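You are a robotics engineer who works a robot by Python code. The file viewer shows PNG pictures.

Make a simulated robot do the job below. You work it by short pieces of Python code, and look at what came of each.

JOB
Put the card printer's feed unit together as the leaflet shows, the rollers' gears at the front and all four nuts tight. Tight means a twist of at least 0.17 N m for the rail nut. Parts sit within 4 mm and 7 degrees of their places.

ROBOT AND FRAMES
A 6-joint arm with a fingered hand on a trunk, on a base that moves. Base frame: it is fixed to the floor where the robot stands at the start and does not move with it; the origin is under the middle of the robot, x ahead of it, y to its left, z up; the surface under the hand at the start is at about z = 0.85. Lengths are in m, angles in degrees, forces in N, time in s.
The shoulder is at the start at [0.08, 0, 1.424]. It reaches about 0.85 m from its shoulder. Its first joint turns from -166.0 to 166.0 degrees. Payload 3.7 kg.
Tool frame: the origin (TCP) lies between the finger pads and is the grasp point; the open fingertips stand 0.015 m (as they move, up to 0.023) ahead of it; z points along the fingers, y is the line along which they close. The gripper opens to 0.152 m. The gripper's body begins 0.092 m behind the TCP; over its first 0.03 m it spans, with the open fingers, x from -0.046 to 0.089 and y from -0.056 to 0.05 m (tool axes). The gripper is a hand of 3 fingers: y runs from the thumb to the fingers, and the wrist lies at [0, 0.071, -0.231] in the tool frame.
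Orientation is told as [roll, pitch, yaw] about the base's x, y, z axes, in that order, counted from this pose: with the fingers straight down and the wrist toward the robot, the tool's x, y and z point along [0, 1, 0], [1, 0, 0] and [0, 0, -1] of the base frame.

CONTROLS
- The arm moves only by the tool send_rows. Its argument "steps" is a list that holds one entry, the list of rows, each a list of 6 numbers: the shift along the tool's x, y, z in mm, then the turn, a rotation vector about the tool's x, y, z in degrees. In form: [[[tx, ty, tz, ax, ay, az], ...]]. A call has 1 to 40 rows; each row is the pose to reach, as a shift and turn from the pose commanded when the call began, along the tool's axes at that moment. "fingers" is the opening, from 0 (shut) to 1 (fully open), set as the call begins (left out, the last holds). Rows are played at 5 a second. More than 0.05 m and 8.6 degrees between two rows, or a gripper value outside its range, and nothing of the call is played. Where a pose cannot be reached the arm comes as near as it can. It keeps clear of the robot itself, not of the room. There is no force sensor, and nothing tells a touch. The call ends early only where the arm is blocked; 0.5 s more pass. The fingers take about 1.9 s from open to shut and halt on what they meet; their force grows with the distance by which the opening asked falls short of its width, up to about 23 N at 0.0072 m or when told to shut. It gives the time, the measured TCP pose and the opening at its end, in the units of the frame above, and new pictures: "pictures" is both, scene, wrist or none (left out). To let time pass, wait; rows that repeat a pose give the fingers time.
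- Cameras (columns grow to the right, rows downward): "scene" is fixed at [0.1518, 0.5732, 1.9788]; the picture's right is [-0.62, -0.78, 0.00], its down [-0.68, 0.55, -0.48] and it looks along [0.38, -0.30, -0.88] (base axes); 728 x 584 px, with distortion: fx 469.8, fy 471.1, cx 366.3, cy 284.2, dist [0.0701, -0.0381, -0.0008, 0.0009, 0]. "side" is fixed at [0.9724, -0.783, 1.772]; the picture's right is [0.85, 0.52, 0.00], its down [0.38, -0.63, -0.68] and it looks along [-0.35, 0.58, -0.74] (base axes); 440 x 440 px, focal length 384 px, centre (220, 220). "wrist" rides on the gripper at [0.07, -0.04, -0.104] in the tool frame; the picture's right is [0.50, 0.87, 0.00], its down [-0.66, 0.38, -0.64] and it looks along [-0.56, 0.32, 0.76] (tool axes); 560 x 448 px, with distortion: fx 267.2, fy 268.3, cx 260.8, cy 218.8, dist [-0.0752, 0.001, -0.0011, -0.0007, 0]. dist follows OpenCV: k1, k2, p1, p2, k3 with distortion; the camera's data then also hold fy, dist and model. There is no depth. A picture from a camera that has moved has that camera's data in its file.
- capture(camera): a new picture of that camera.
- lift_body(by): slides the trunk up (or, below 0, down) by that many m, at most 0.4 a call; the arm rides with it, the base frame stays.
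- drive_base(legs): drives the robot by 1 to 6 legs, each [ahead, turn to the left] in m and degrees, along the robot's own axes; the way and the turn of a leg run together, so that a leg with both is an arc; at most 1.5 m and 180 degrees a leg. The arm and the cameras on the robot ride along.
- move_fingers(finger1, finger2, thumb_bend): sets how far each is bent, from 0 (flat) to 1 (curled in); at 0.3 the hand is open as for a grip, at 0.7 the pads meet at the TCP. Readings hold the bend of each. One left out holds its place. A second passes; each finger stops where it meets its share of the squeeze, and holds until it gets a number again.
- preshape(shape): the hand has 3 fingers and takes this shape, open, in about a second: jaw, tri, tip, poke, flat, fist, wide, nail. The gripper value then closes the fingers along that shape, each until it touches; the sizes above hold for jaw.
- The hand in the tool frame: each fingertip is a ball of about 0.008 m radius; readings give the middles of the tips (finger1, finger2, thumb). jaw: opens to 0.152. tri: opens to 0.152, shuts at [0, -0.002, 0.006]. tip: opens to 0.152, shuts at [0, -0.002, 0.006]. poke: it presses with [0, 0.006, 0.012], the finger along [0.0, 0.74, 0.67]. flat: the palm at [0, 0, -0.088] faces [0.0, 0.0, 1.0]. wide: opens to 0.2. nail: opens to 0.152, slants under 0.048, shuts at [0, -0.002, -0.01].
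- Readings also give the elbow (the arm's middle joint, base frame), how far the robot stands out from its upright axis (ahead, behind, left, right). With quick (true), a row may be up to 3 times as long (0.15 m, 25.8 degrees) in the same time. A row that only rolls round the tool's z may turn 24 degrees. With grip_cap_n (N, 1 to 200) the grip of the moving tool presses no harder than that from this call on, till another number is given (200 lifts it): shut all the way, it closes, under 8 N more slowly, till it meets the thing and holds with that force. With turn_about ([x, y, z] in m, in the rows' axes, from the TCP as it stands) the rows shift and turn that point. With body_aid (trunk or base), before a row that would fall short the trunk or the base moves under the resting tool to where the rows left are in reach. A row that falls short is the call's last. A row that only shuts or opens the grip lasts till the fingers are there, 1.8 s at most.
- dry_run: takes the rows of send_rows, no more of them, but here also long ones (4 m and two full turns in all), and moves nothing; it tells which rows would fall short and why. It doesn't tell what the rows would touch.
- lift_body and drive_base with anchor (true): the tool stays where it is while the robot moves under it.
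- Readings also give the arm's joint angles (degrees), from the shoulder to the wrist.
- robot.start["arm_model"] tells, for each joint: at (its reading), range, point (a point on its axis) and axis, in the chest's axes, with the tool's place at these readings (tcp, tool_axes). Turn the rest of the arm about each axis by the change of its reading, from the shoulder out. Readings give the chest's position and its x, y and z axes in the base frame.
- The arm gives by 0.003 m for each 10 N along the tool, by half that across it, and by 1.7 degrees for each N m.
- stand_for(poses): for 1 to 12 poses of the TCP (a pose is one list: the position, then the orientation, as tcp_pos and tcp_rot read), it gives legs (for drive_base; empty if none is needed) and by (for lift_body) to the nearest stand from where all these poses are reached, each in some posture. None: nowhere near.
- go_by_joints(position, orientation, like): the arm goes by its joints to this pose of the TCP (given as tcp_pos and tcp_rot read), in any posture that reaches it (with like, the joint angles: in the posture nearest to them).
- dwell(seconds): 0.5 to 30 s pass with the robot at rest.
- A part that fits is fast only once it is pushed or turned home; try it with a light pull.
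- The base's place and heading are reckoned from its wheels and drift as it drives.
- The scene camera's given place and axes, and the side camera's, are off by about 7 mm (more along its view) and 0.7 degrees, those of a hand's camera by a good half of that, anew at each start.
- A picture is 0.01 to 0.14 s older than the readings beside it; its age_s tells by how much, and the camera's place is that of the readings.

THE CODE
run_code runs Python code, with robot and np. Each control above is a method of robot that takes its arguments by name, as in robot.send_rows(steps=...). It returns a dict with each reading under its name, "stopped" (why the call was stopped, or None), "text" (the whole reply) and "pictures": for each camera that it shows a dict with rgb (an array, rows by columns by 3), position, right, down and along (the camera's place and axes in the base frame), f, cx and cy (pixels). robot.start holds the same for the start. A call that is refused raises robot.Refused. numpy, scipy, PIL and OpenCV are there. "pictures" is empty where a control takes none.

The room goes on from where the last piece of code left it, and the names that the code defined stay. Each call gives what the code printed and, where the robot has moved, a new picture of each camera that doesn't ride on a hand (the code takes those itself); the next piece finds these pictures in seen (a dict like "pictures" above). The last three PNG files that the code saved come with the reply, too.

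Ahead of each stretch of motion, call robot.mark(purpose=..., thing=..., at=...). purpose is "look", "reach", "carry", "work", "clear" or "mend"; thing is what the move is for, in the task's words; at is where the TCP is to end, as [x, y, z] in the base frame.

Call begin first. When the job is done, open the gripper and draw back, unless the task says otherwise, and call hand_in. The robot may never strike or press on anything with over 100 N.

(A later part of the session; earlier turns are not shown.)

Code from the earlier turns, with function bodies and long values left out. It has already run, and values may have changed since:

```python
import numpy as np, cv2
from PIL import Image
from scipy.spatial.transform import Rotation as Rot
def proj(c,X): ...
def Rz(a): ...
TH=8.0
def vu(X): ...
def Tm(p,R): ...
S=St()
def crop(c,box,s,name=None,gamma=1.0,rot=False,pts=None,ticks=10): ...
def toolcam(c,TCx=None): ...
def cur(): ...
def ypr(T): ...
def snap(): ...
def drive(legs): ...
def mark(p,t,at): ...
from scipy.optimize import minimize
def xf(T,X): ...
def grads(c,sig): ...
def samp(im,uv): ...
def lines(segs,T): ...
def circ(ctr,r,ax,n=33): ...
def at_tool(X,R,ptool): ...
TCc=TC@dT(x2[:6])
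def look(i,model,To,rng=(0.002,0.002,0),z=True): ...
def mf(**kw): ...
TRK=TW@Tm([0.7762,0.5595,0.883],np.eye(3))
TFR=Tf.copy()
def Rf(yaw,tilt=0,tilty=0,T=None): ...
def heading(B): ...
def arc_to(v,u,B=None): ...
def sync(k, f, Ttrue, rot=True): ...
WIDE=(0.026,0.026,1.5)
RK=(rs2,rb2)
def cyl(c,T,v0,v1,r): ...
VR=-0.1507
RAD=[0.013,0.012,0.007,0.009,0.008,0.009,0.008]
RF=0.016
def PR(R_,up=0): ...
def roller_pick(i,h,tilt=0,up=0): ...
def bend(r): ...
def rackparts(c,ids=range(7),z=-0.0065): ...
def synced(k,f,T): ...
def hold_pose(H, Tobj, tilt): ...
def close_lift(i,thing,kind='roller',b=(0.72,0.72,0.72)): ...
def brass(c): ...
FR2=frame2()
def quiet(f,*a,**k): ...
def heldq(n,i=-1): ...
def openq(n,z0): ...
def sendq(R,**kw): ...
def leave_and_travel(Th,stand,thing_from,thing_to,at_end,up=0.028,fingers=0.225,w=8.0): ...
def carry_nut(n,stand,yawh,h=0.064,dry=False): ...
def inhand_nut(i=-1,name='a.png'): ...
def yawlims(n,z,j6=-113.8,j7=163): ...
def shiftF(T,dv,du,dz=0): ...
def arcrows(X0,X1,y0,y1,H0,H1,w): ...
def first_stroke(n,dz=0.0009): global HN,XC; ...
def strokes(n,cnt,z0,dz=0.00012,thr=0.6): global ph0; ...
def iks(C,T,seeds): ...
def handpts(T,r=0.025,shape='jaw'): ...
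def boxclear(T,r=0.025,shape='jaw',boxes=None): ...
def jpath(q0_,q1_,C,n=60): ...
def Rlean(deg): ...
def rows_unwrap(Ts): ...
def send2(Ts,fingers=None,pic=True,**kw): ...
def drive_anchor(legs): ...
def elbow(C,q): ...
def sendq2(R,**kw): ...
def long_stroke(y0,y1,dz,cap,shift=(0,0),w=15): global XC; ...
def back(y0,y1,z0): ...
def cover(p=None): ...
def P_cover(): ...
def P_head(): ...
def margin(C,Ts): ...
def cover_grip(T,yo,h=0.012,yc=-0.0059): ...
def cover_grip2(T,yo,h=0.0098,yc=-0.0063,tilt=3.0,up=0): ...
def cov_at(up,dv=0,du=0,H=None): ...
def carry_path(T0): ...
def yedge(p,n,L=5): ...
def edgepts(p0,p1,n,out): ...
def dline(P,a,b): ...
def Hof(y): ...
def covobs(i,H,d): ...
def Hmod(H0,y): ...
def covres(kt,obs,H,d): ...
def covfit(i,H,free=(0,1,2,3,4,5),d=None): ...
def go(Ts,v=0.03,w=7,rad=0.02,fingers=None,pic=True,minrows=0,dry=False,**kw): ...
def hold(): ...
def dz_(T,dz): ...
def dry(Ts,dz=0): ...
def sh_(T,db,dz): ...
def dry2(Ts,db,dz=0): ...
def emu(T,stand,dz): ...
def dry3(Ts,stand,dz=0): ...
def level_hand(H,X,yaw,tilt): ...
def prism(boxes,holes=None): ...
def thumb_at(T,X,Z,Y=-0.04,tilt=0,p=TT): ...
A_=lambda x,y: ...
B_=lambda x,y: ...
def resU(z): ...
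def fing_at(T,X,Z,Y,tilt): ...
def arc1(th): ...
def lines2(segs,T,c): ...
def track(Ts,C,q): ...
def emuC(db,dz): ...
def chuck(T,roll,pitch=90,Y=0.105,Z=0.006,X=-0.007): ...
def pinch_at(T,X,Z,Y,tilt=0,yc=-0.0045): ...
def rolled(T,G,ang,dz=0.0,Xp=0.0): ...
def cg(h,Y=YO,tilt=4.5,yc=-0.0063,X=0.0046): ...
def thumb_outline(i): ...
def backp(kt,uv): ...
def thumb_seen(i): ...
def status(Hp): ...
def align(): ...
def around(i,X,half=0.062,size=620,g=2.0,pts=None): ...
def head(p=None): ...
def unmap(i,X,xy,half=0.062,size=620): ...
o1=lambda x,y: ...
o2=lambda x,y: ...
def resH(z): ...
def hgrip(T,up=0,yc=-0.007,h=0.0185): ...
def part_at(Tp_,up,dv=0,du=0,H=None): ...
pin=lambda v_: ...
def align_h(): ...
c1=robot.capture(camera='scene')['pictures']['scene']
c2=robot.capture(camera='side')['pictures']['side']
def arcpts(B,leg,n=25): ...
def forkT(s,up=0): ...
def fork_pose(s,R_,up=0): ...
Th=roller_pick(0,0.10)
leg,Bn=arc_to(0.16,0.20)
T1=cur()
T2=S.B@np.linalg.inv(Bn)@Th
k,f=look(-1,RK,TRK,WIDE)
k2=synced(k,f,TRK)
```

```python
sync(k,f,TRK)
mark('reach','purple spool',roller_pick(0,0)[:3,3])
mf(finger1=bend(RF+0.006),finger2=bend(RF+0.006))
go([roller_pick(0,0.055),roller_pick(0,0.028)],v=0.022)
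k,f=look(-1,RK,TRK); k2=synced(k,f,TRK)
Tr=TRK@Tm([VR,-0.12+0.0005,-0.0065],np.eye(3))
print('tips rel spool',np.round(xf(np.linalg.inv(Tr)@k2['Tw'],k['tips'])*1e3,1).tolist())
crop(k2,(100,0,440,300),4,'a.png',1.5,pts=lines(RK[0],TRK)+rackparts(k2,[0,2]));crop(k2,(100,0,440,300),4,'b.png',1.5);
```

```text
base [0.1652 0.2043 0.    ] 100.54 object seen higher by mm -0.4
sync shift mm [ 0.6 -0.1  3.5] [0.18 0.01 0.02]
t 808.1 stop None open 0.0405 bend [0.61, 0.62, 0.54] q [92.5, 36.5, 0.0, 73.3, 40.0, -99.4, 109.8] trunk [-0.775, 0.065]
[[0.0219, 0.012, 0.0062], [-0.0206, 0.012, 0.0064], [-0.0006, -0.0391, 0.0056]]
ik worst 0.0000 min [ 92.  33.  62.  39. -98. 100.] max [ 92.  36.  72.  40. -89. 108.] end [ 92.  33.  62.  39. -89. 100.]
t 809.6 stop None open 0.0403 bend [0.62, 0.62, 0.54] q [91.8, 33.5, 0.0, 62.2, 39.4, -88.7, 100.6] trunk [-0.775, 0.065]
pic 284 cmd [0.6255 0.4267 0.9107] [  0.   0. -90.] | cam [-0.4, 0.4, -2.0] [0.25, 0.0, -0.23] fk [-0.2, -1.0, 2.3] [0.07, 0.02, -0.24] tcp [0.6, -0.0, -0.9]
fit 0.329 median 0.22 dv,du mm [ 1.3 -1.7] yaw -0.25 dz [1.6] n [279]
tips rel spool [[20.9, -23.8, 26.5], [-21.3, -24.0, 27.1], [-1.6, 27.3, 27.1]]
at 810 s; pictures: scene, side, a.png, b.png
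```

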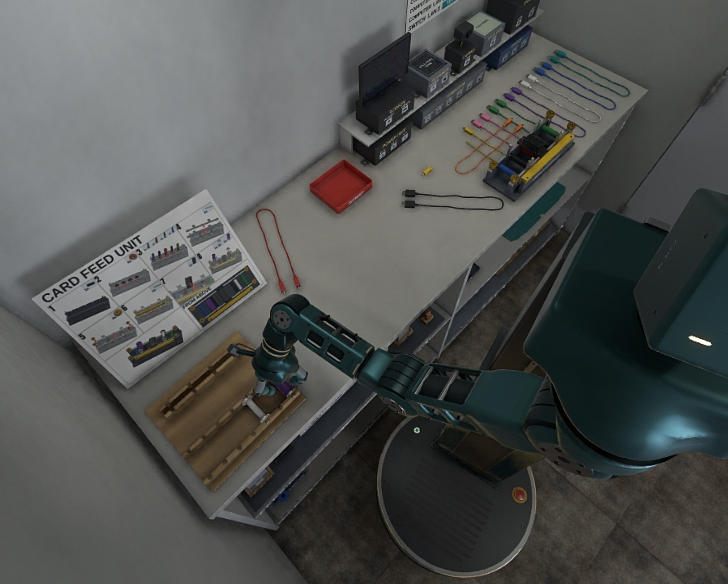

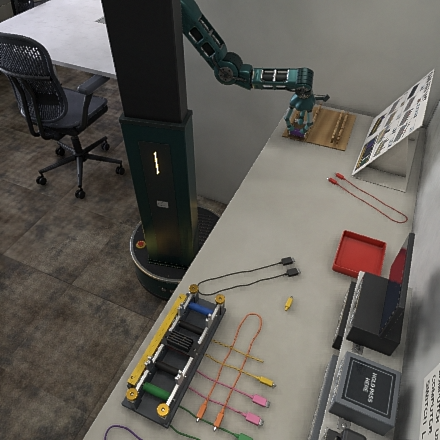

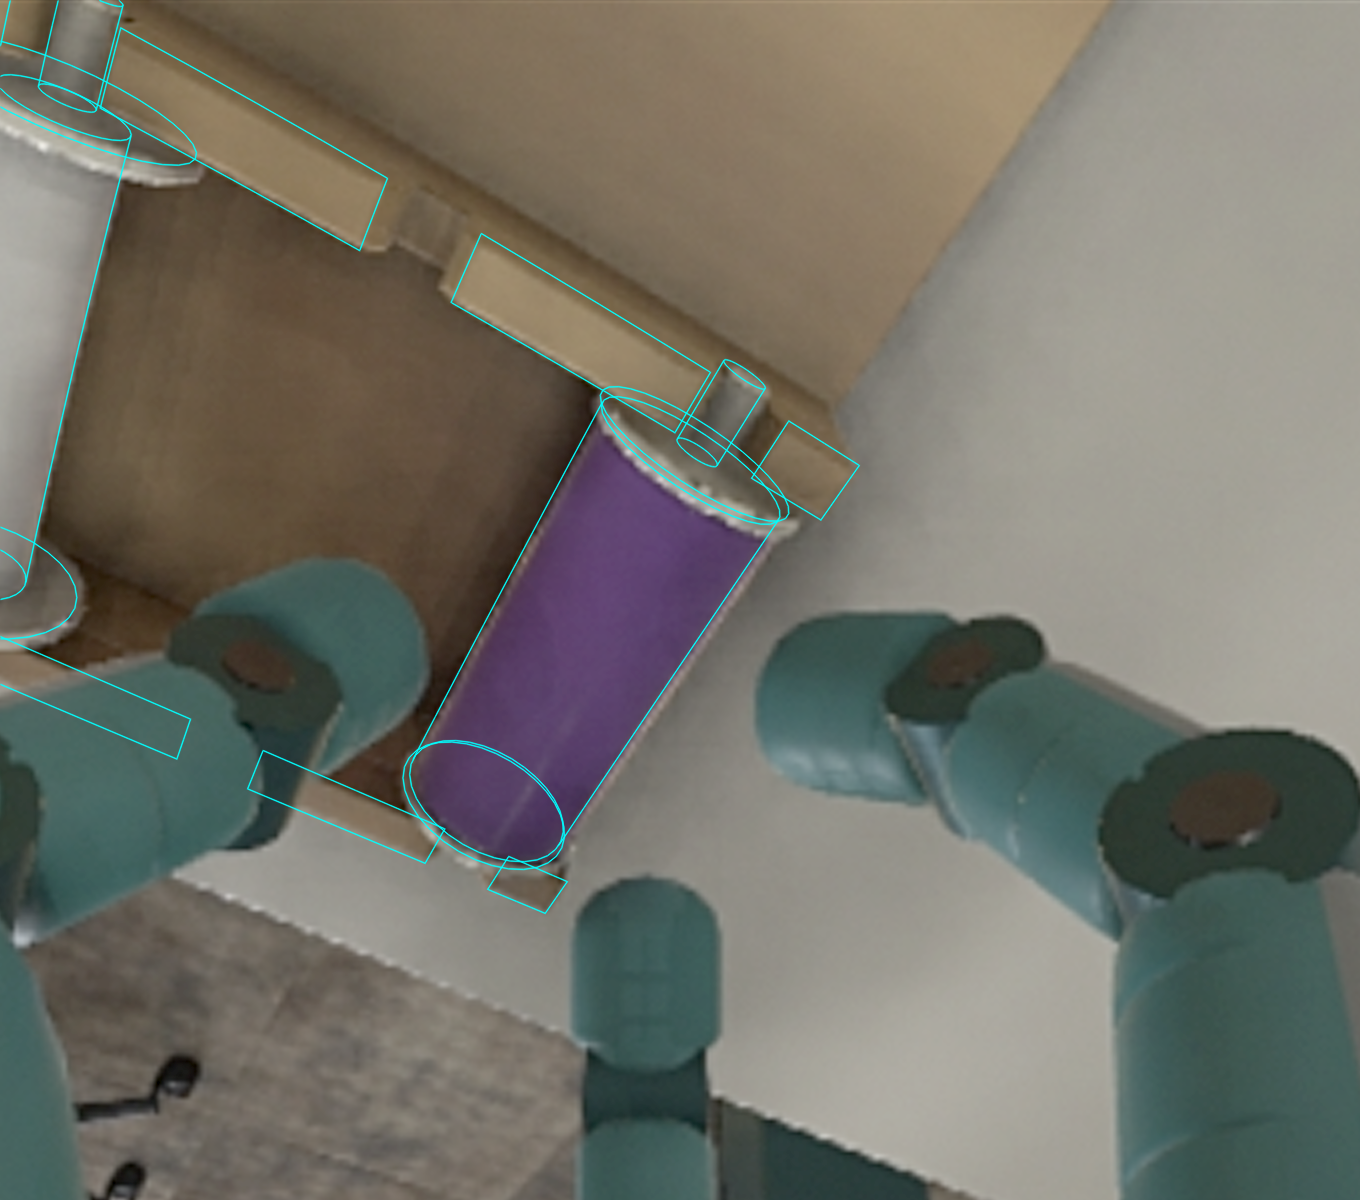

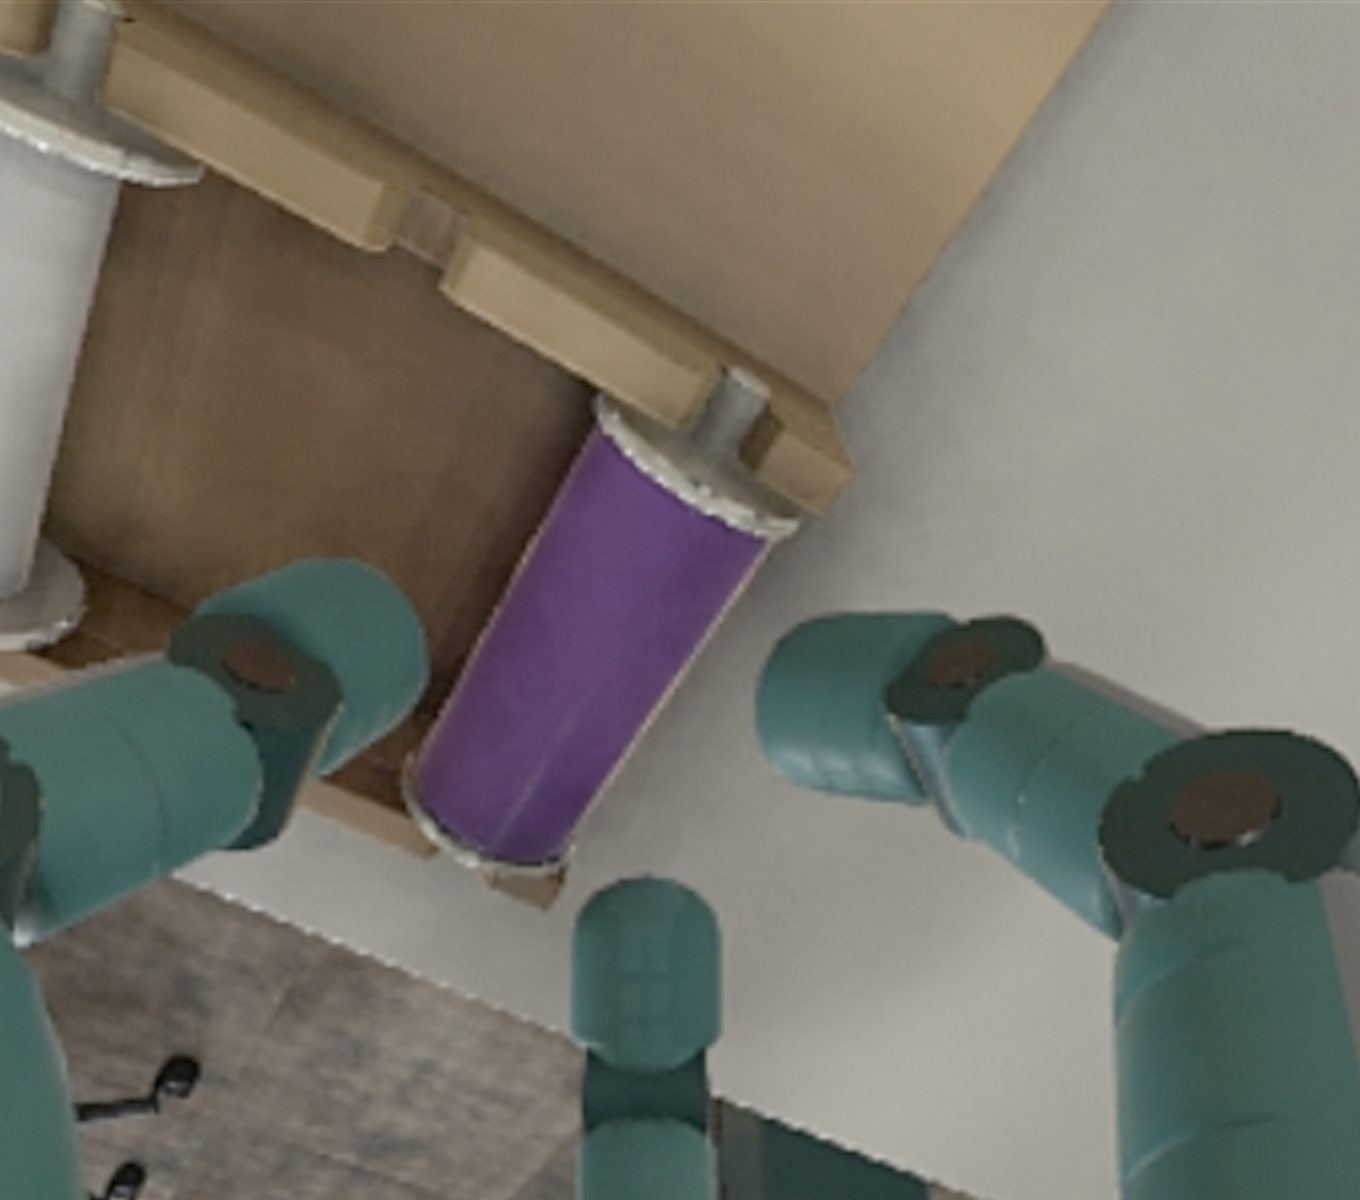

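```python
sync(k,f,TRK,rot=False)
go([roller_pick(0,-0.0005)],v=0.009,grip_cap_n=15)
k,f=look(-1,RK,TRK); k2=synced(k,f,TRK)
print('tips rel spool',np.round(xf(np.linalg.inv(Tr)@k2['Tw'],k['tips'])*1e3,1).tolist())
crop(k2,(100,20,440,320),4,'a.png',1.5,pts=lines(RK[0],TRK)+rackparts(k2,[0]));crop(k2,(100,20,440,320),4,'b.png',1.5);
```

```text
base [0.1651 0.2039 0.    ] 100.8 object seen higher by mm 1.6
sync shift mm [-0.2 -0.2 -1.5] [0. 0. 0.]
ik worst 0.0000 min [ 92.  33.  54.  39. -88.  96.] max [ 92.  34.  61.  40. -83.  99.] end [ 92.  34.  54.  40. -83.  96.]
t 810.9 stop None open 0.0403 bend [0.62, 0.62, 0.54] q [92.1, 34.2, 0.0, 55.1, 39.7, -84.0, 96.4] trunk [-0.775, 0.065]
pic 285 cmd [0.6255 0.4267 0.8822] [  0.   0. -90.] | cam [0.7, -0.6, 1.0] [0.23, 0.05, -0.03] fk [-0.8, -0.3, 4.2] [0.18, -0.01, -0.05] tcp [-1.2, -1.0, -0.7]
fit 0.353 median 0.229 dv,du mm [-0.   0.6] yaw 0.05 dz [0.5] n [226]
tips rel spool [[22.1, -25.9, 0.6], [-20.1, -26.0, 1.3], [-0.3, 25.3, 1.3]]
at 811 s; pictures: scene, side, a.png, b.png
```

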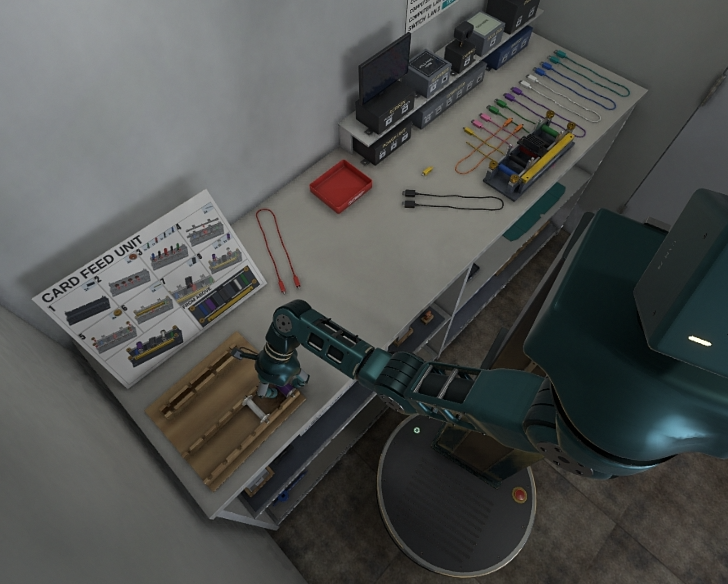

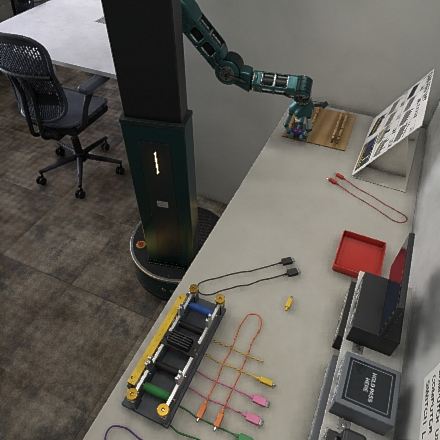

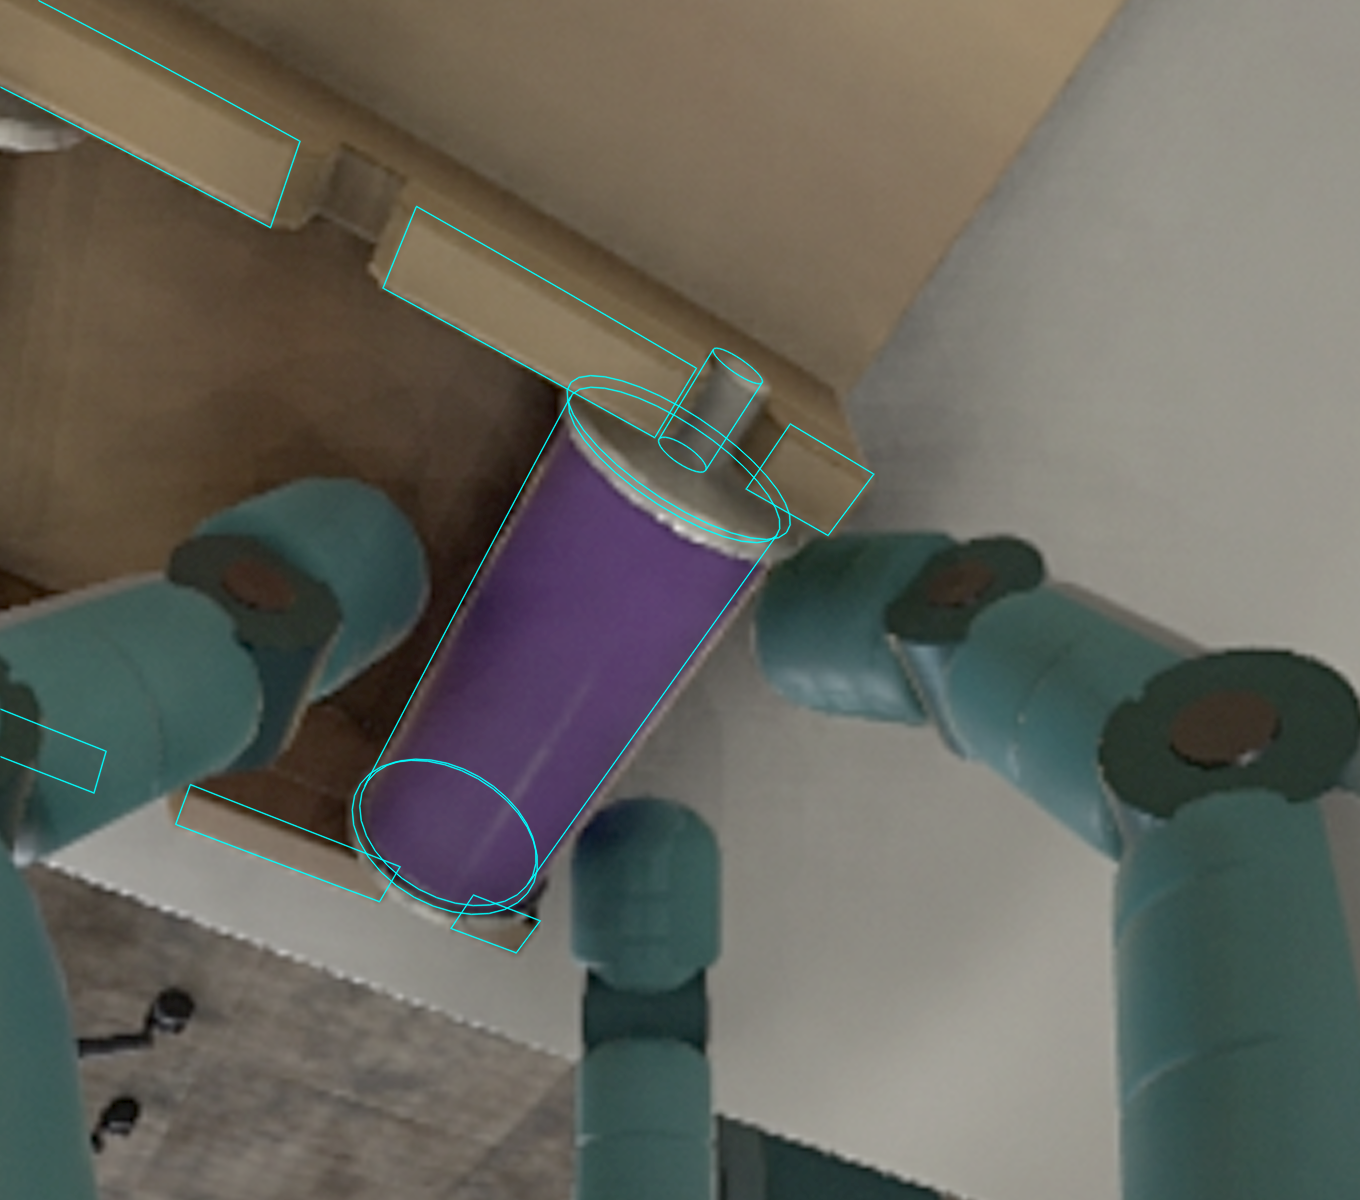

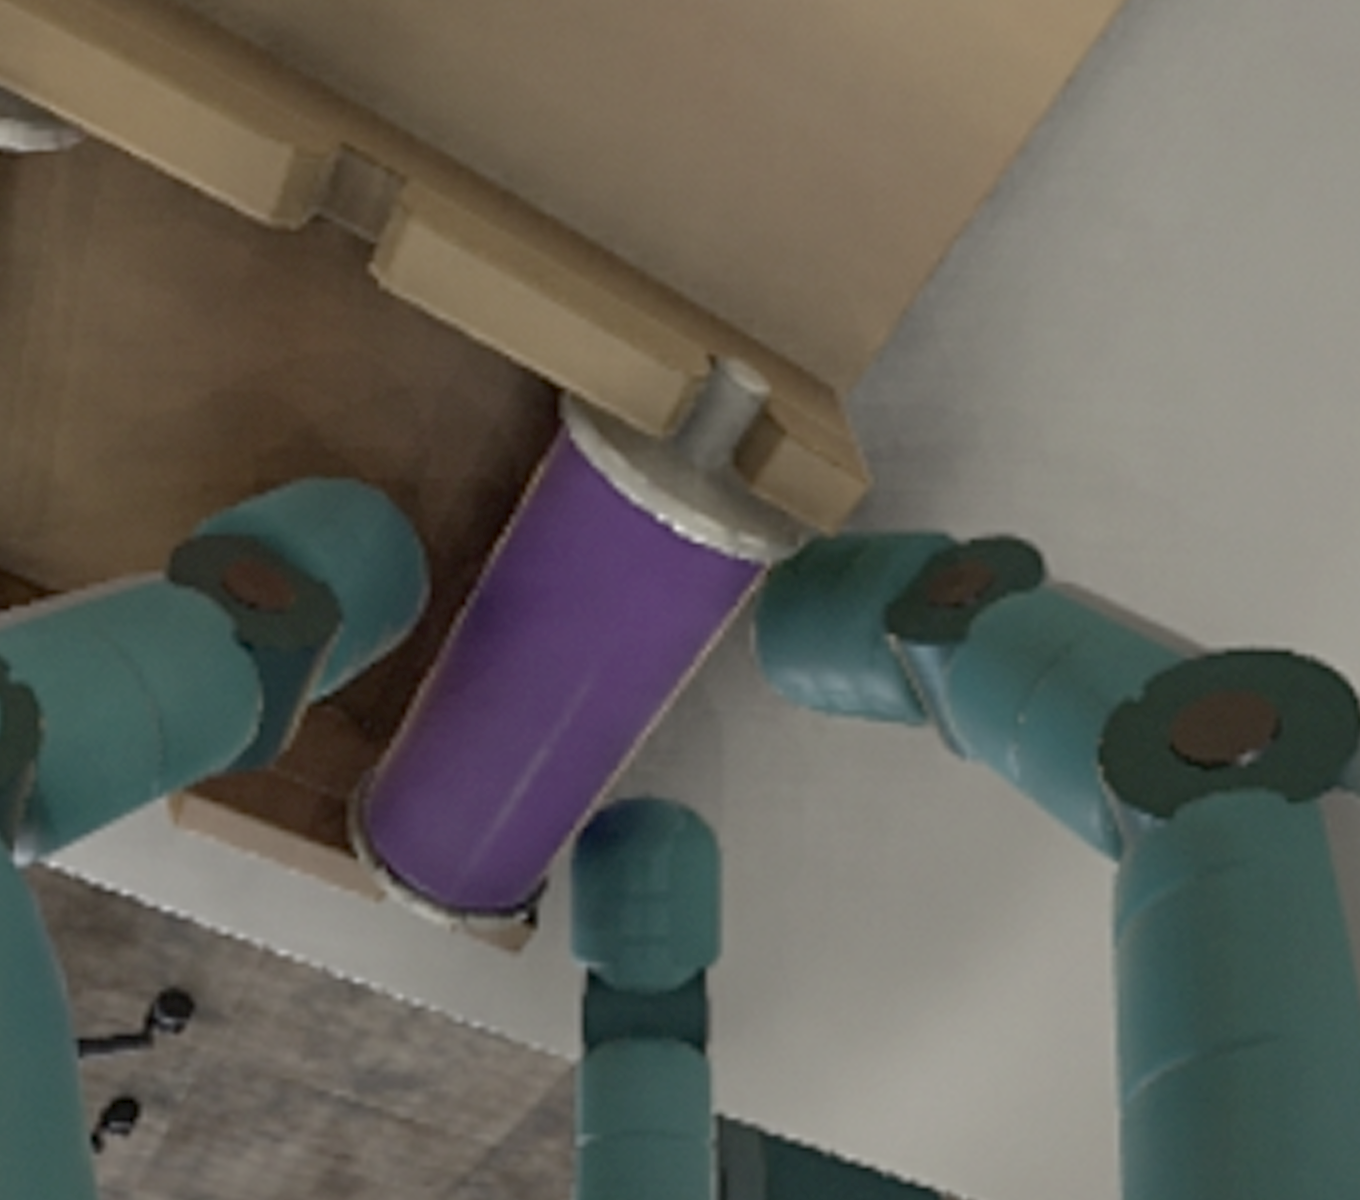

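```python
close_lift(0,'purple spool',kind='spool'); print(np.round(S.H[:3,3]*1e3,1),np.round(S.H[:3,0],3))
```

```text
t 812.2 stop None open 0.0256 bend [0.66, 0.66, 0.64] q [92.1, 34.3, 0.0, 55.3, 39.7, -84.1, 96.5] trunk [-0.775, 0.065]
[[0.0116, 0.006, 0.0075], [-0.0119, 0.0073, 0.0069], [0.0007, -0.0313, 0.0118]]
pic 286 cmd [0.6255 0.4267 0.8822] [  0.   0. -90.] | cam [0.8, -0.5, 1.7] [0.21, 0.0, -0.0] fk [-0.8, -1.6, 5.9] [0.02, -0.01, -0.06] tcp [-1.1, -0.9, 1.7]
fit 0.375 median 0.226 dv,du mm [0.  0.5] yaw -0.04 dz [0.] n [200]
tips rel roller [[12.3, -19.7, 0.7], [-11.2, -21.0, 1.3], [1.4, 17.6, -3.6]]
ik worst 0.0000 min [ 92.  33.  56.  39. -90.  96.] max [ 92.  34.  63.  40. -84. 101.] end [ 92.  33.  63.  39. -90. 101.]
t 813.7 stop None open 0.0257 bend [0.66, 0.66, 0.64] q [92.0, 33.6, 0.0, 64.0, 39.4, -90.3, 101.7] trunk [-0.775, 0.065]
pic 287 cmd [0.6255 0.4267 0.9172] [  0.   0. -90.] | cam [-0.7, -1.1, 0.1] [0.2, 0.12, -0.08] fk [-0.0, -0.6, 4.9] [0.11, 0.03, -0.02] tcp [-0.1, -1.2, 1.4]
[[0.0129, 0.0068, 0.0079], [-0.0119, 0.0073, 0.0069], [0.0007, -0.0313, 0.0118]]
in hand 0.498 [-0.1 -1.5 -0.6] [ 0.  -4.1  1.1]
[ -0.8 -12.2   8.8] [ 0.997 -0.02  -0.073]
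at 814 s; pictures: scene, side, a.png
```

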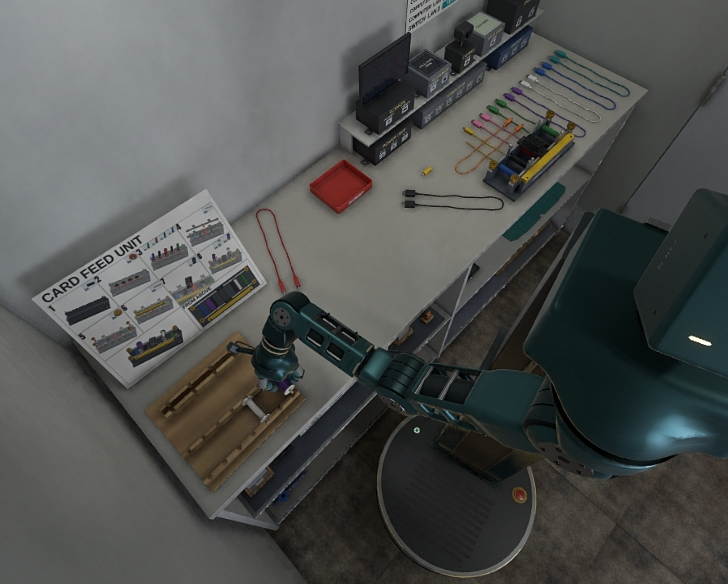

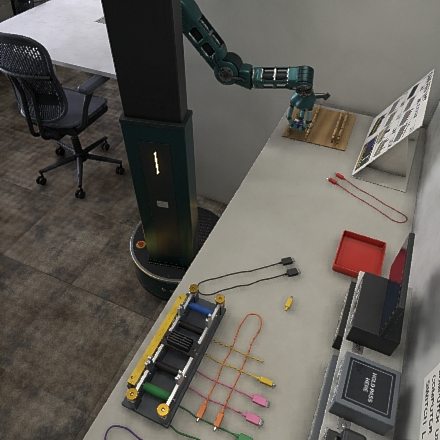

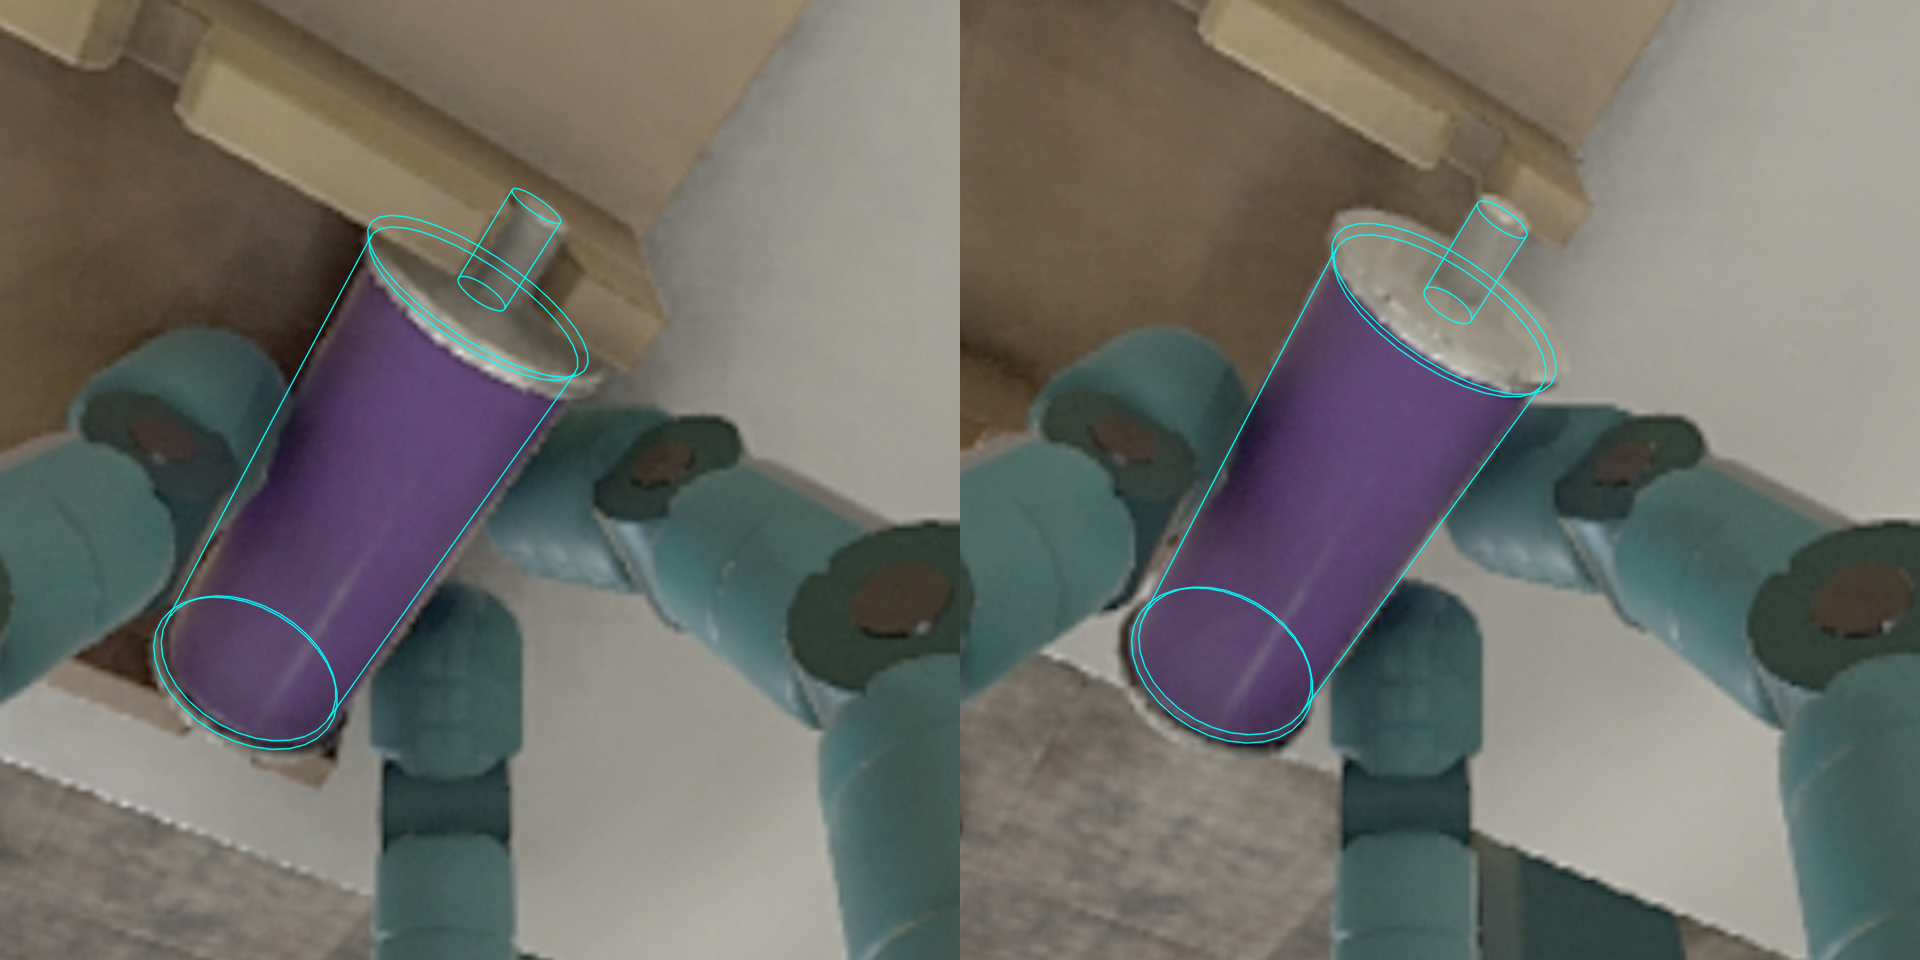

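```python
a=crop(S.W[286],(160,90,330,270),5.5,None,1.3); b=crop(S.W[287],(160,90,330,270),5.5,None,1.3)
Image.fromarray(np.hstack([a,b])).save('a.png')
```

```text
at 814 s; pictures: a.png
```

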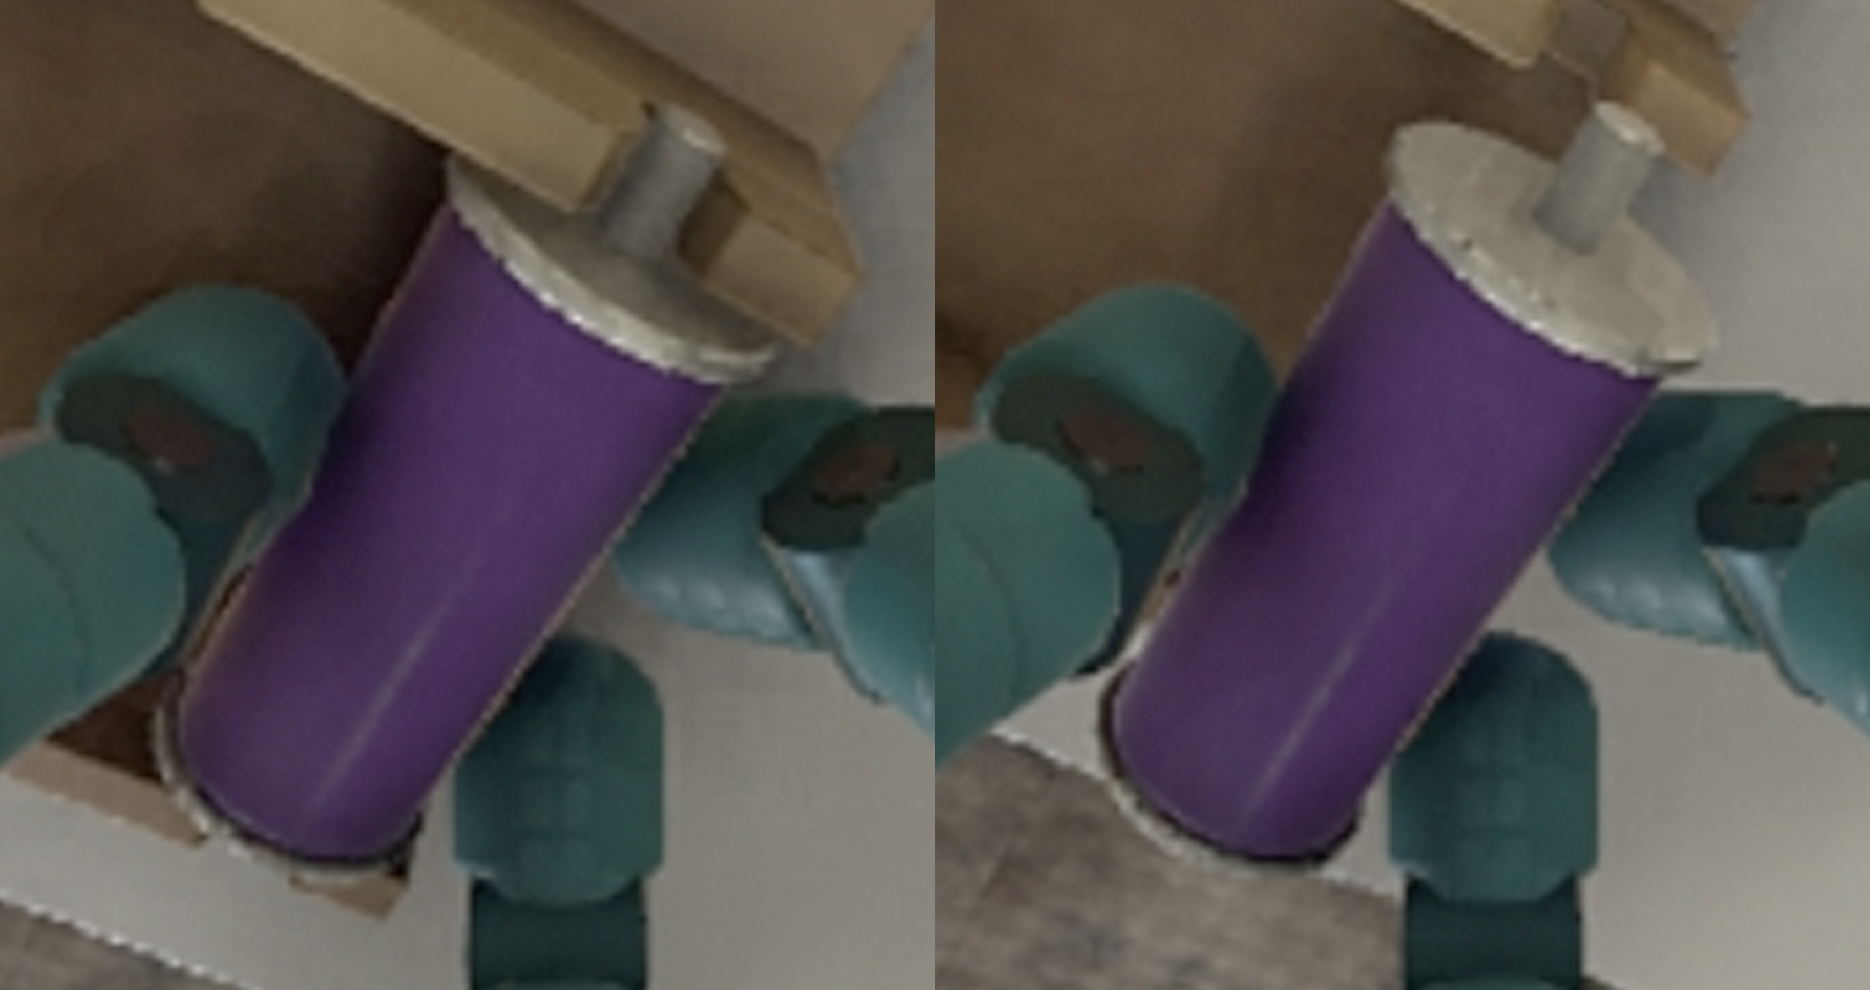

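```python
def spooledges(c,H,R_,Rfl=0.015,Li=0.030,Lo=0.032,La=0.043,inrack=False):
    o=xf(np.linalg.inv(H),c['position']); P_=[];D_=[]
    def sil(v0,v1,r,n):
        w=np.array([0,o[1],o[2]]);D=np.linalg.norm(w);w/=D;nn=np.cross([1,0,0],w)
        for sg in (-1,1):
            q=w*r*r/D+sg*nn*r*np.sqrt(1-(r/D)**2)
            for v in np.linspace(v0,v1,n): P_.append(q+[v,0,0]);D_.append([1,0,0])
    def arc(v,r,a0,a1,n):
        a=np.arctan2(o[2],o[1])
        for t in np.radians(np.linspace(a0,a1,n))+a: P_.append([v,r*np.cos(t),r*np.sin(t)]);D_.append([0,-np.sin(t),np.cos(t)])
    sil(-0.027,0.018 if R_<0.01 else 0.025,R_,28); sil(0.035,0.041,0.003,5); arc(La,0.003,100,260,5)
    arc(Li,Rfl,-65,65,20); arc(-Li,R_,-70,70,16); arc(-Lo,Rfl,-70,70,14)
    if not inrack: arc(Lo,Rfl,90,270,20)
    return np.array(P_),np.array(D_,float)
def fitspool(c,H0,dims,free=(0,1,2,3,4),fd=(),inrack=False,pri=(2,2,2,3,2),kt=None):
    kt=toolcam(c,TCc) if kt is None else kt; dims=np.array(dims,float)
    def un(z):
        y=np.zeros(5); y[list(free)]=z[:len(free)]; d=dims.copy(); d[list(fd)]+=z[len(free):]*1e-3
        return H0@Tm(y[:3]*1e-3,Rot.from_rotvec(np.radians([0,y[3],y[4]])).as_matrix()),d,y
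    z=np.zeros(len(free)+len(fd))
    for sig in (1.5,0.8):
        G=grads(c,sig)
        def obj(z):
            H,d,y=un(z); P_,D_=spooledges(kt,H,*d,inrack=inrack)
            uv=proj(kt,xf(H,P_)); t=proj(kt,xf(H,P_+D_*1e-3))-uv; n=np.c_[-t[:,1],t[:,0]]/np.linalg.norm(t,axis=1)[:,None]
            g=np.sqrt(((samp(G[0],uv)*n[:,:1]+samp(G[1],uv)*n[:,1:])**2).sum(1))
            return -np.sqrt(g+0.004).mean()+0.002*np.sum((y/np.array(pri))**2)+0.002*np.sum(z[len(free):]**2)
        r=minimize(obj,z,method='Nelder-Mead',options=dict(initial_simplex=np.vstack([z,z+0.6*np.eye(len(z))]),xatol=0.01,fatol=1e-6,maxiter=2500)); z=r.x
    H,d,y=un(z); print('y',np.round(y,2),'dims',np.round(d*1e3,2),'score',round(-r.fun,3),'pos',np.round(H[:3,3]*1e3,1),'axis',np.round(H[:3,0],3)); return H,d
def spool2(c,T,d): return cyl(c,T,-d[2],d[2],d[0])[:2]+[xf(T,circ((v,0,0),d[1],0)) for v in (-d[3],d[2],d[3])]+cyl(c,T,d[3],d[4],0.003)
D0=(0.0133,0.015,0.030,0.032,0.043)
Ha,da=fitspool(S.W[286],S.Hin,D0,free=(0,1,2),fd=(0,1,2,3,4),inrack=True)
Hb,db=fitspool(S.W[287],Ha,da,free=(0,1,2,4),fd=(0,1,2,3,4))
Hc,dc=fitspool(S.W[287],Ha,da)
Hd,dd=fitspool(S.W[286],Ha,da,inrack=True)
kt=toolcam(S.W[287],TCc)
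a=crop(kt,(160,90,330,270),5.5,None,1.3,pts=spool2(kt,Hb,db)); b=crop(kt,(160,90,330,270),5.5,None,1.3,pts=spool2(kt,Hc,dc))
Image.fromarray(np.hstack([a,b])).save('a.png')
```

```text
y [ 0.02 -0.88  1.68  0.    0.  ] dims [13.57 14.   30.72 30.55 43.33] score 0.54 pos [ -0.7 -12.8   6.5] axis [ 1.     0.    -0.002]
y [ 0.22 -0.12  0.17  0.    0.3 ] dims [13.15 14.31 31.21 29.87 43.28] score 0.485 pos [ -0.4 -12.7   6.3] axis [ 1.    -0.005 -0.002]
y [ 0.18  0.01 -0.12  0.61  0.09] dims [13.57 14.   30.72 30.55 43.33] score 0.476 pos [ -0.5 -12.8   6.6] axis [ 1.    -0.001  0.009]
y [0.02 0.02 0.09 0.05 0.03] dims [13.57 14.   30.72 30.55 43.33] score 0.549 pos [ -0.6 -12.9   6.4] axis [ 1.    -0.    -0.001]
at 814 s; pictures: a.png
```

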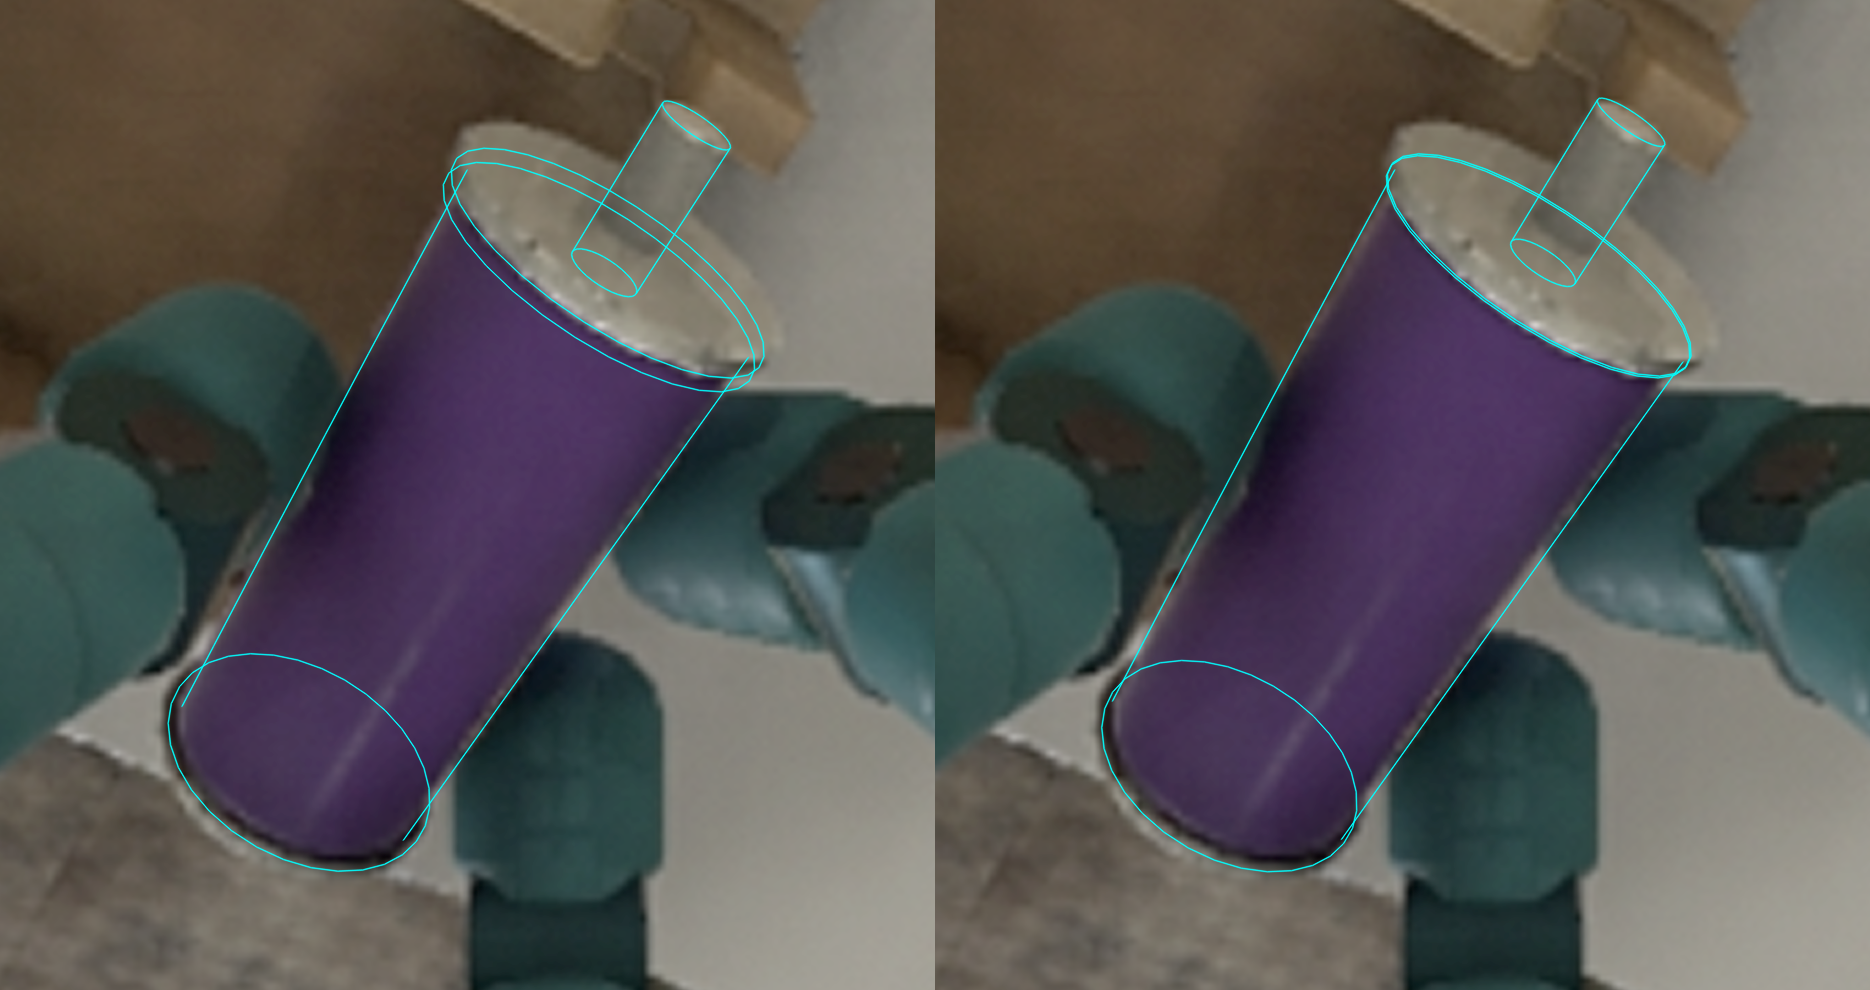

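```python
DP=np.array((0.0133,0.015,0.0312,0.033,0.043))
H0=Tm([-0.0005,-0.0126,0.007],S.Hin[:3,:3])
Ha,_=fitspool(S.W[286],H0,DP,inrack=True)
Hb,_=fitspool(S.W[287],H0,DP)
a=crop(toolcam(S.W[286],TCc),(160,90,330,270),5.5,None,1.3,pts=spool2(kt,Ha,DP)); b=crop(kt,(160,90,330,270),5.5,None,1.3,pts=spool2(kt,Hb,DP))
Image.fromarray(np.hstack([a,b])).save('a.png')
S.H=Hb
def spool_place(s,up,dv=0,du=0): return hold_pose(S.H,shiftF(forkT(s),dv,du,up),0)
print(ypr(spool_place(1,0)),vu(spool_place(1,0)[:3,3]))
for v in (0.10,0.13,0.16):
  for u in (-0.5,-0.56,-0.62,-0.68,-0.74):
    leg,Bn=arc_to(v,u); vm=max(vu(b[:3,3])[0] for b in arcpts(S.B,leg))
    m,Q=margin(Bn@Tm([0,0,S.zc],np.eye(3)),[spool_place(1,0.045),spool_place(1,0)])
    T2=S.B@np.linalg.inv(Bn)@spool_place(1,0.045)
    print(v,u,np.round(leg,2),'h',round(heading(Bn)-TH),'vmax',round(vm,3),'m',round(m,1),Q,'pre',vu(T2[:3,3]),ypr(T2))
```

```text
y [ 0.18 -0.1   0.73 -0.33  0.87] dims [13.3 15.  31.2 33.  43. ] score 0.504 pos [ -0.3 -12.5   6.3] axis [ 1.    -0.015 -0.008]
y [-0.07 -0.44 -0.41  0.21  0.88] dims [13.3 15.  31.2 33.  43. ] score 0.477 pos [ -0.6 -12.2   7.4] axis [ 1.    -0.015  0.002]
[  0.1   -0.02 -92.02] [ 0.6103 -0.5143  0.9441]
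0.1 -0.5 [ -0.72 -32.16] h 69 vmax 0.188 m 4.7 [[87, 39, 68, 42, -113, 89], [87, 39, 60, 40, -107, 83]] pre [0.6046 0.4634 0.9891] [  0.1   -0.02 -59.86]
0.1 -0.56 [ -0.78 -31.33] h 69 vmax 0.19 m 11.8 [[81, 37, 73, 43, -111, 96], [81, 35, 66, 41, -105, 90]] pre [0.5771 0.5083 0.9891] [  0.1   -0.02 -60.69]
0.1 -0.62 [ -0.84 -30.62] h 70 vmax 0.193 m 22.3 [[75, 35, 76, 42, -108, 102], [75, 34, 68, 41, -101, 96]] pre [0.5503 0.5549 0.9891] [  0.1   -0.02 -61.4 ]
0.1 -0.68 [ -0.9  -30.01] h 71 vmax 0.195 m 35.4 [[68, 35, 76, 41, -103, 107], [68, 34, 69, 40, -97, 101]] pre [0.524  0.6027 0.9891] [  0.1   -0.02 -62.01]
0.1 -0.74 [ -0.96 -29.48] h 71 vmax 0.198 m 46.1 [[62, 36, 74, 39, -98, 111], [62, 35, 66, 39, -91, 106]] pre [0.4982 0.6516 0.9891] [  0.1   -0.02 -62.54]
0.13 -0.5 [ -0.71 -27.3 ] h 73 vmax 0.191 m -2.3 [[93, 35, 76, 43, -115, 91]] pre [0.5984 0.4115 0.9891] [  0.1   -0.02 -64.72]
0.13 -0.56 [ -0.77 -26.85] h 74 vmax 0.194 m 2.3 [[87, 32, 81, 44, -114, 98], [87, 31, 74, 42, -108, 92]] pre [0.5729 0.4617 0.9891] [  0.1   -0.02 -65.17]
0.13 -0.62 [ -0.83 -26.47] h 74 vmax 0.197 m 13.5 [[80, 31, 84, 43, -111, 104], [80, 29, 77, 41, -104, 98]] pre [0.5479 0.5126 0.9891] [  0.1   -0.02 -65.55]
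0.13 -0.68 [ -0.89 -26.14] h 75 vmax 0.2 m 27.0 [[72, 31, 84, 42, -106, 109], [72, 29, 77, 41, -100, 104]] pre [0.5232 0.5643 0.9891] [  0.1   -0.02 -65.88]
0.13 -0.74 [ -0.95 -25.85] h 75 vmax 0.202 m 42.3 [[65, 32, 82, 40, -101, 114], [65, 30, 75, 39, -94, 109]] pre [0.4989 0.6165 0.9891] [  0.1   -0.02 -66.17]
0.16 -0.5 [ -0.71 -22.42] h 78 vmax 0.197 m -4.3 [[99, 32, 83, 45, -115, 92]] pre [0.5867 0.3625 0.9891] [  0.1   -0.02 -69.6 ]
0.16 -0.56 [ -0.77 -22.35] h 78 vmax 0.2 m -2.3 [[92, 29, 88, 45, -115, 100]] pre [0.5641 0.4175 0.9891] [  0.1   -0.02 -69.67]
0.16 -0.62 [ -0.83 -22.3 ] h 78 vmax 0.203 m 5.8 [[84, 27, 91, 44, -113, 106], [84, 25, 84, 42, -107, 100]] pre [0.5415 0.4726 0.9891] [  0.1   -0.02 -69.72]
0.16 -0.68 [ -0.89 -22.25] h 79 vmax 0.206 m 19.9 [[76, 27, 91, 42, -108, 112], [76, 24, 85, 41, -102, 106]] pre [0.519  0.5278 0.9891] [  0.1   -0.02 -69.77]
0.16 -0.74 [ -0.95 -22.21] h 79 vmax 0.208 m 35.4 [[69, 28, 89, 40, -103, 117], [69, 26, 83, 39, -97, 111]] pre [0.4966 0.5831 0.9891] [  0.1   -0.02 -69.81]
at 814 s; pictures: a.png
```

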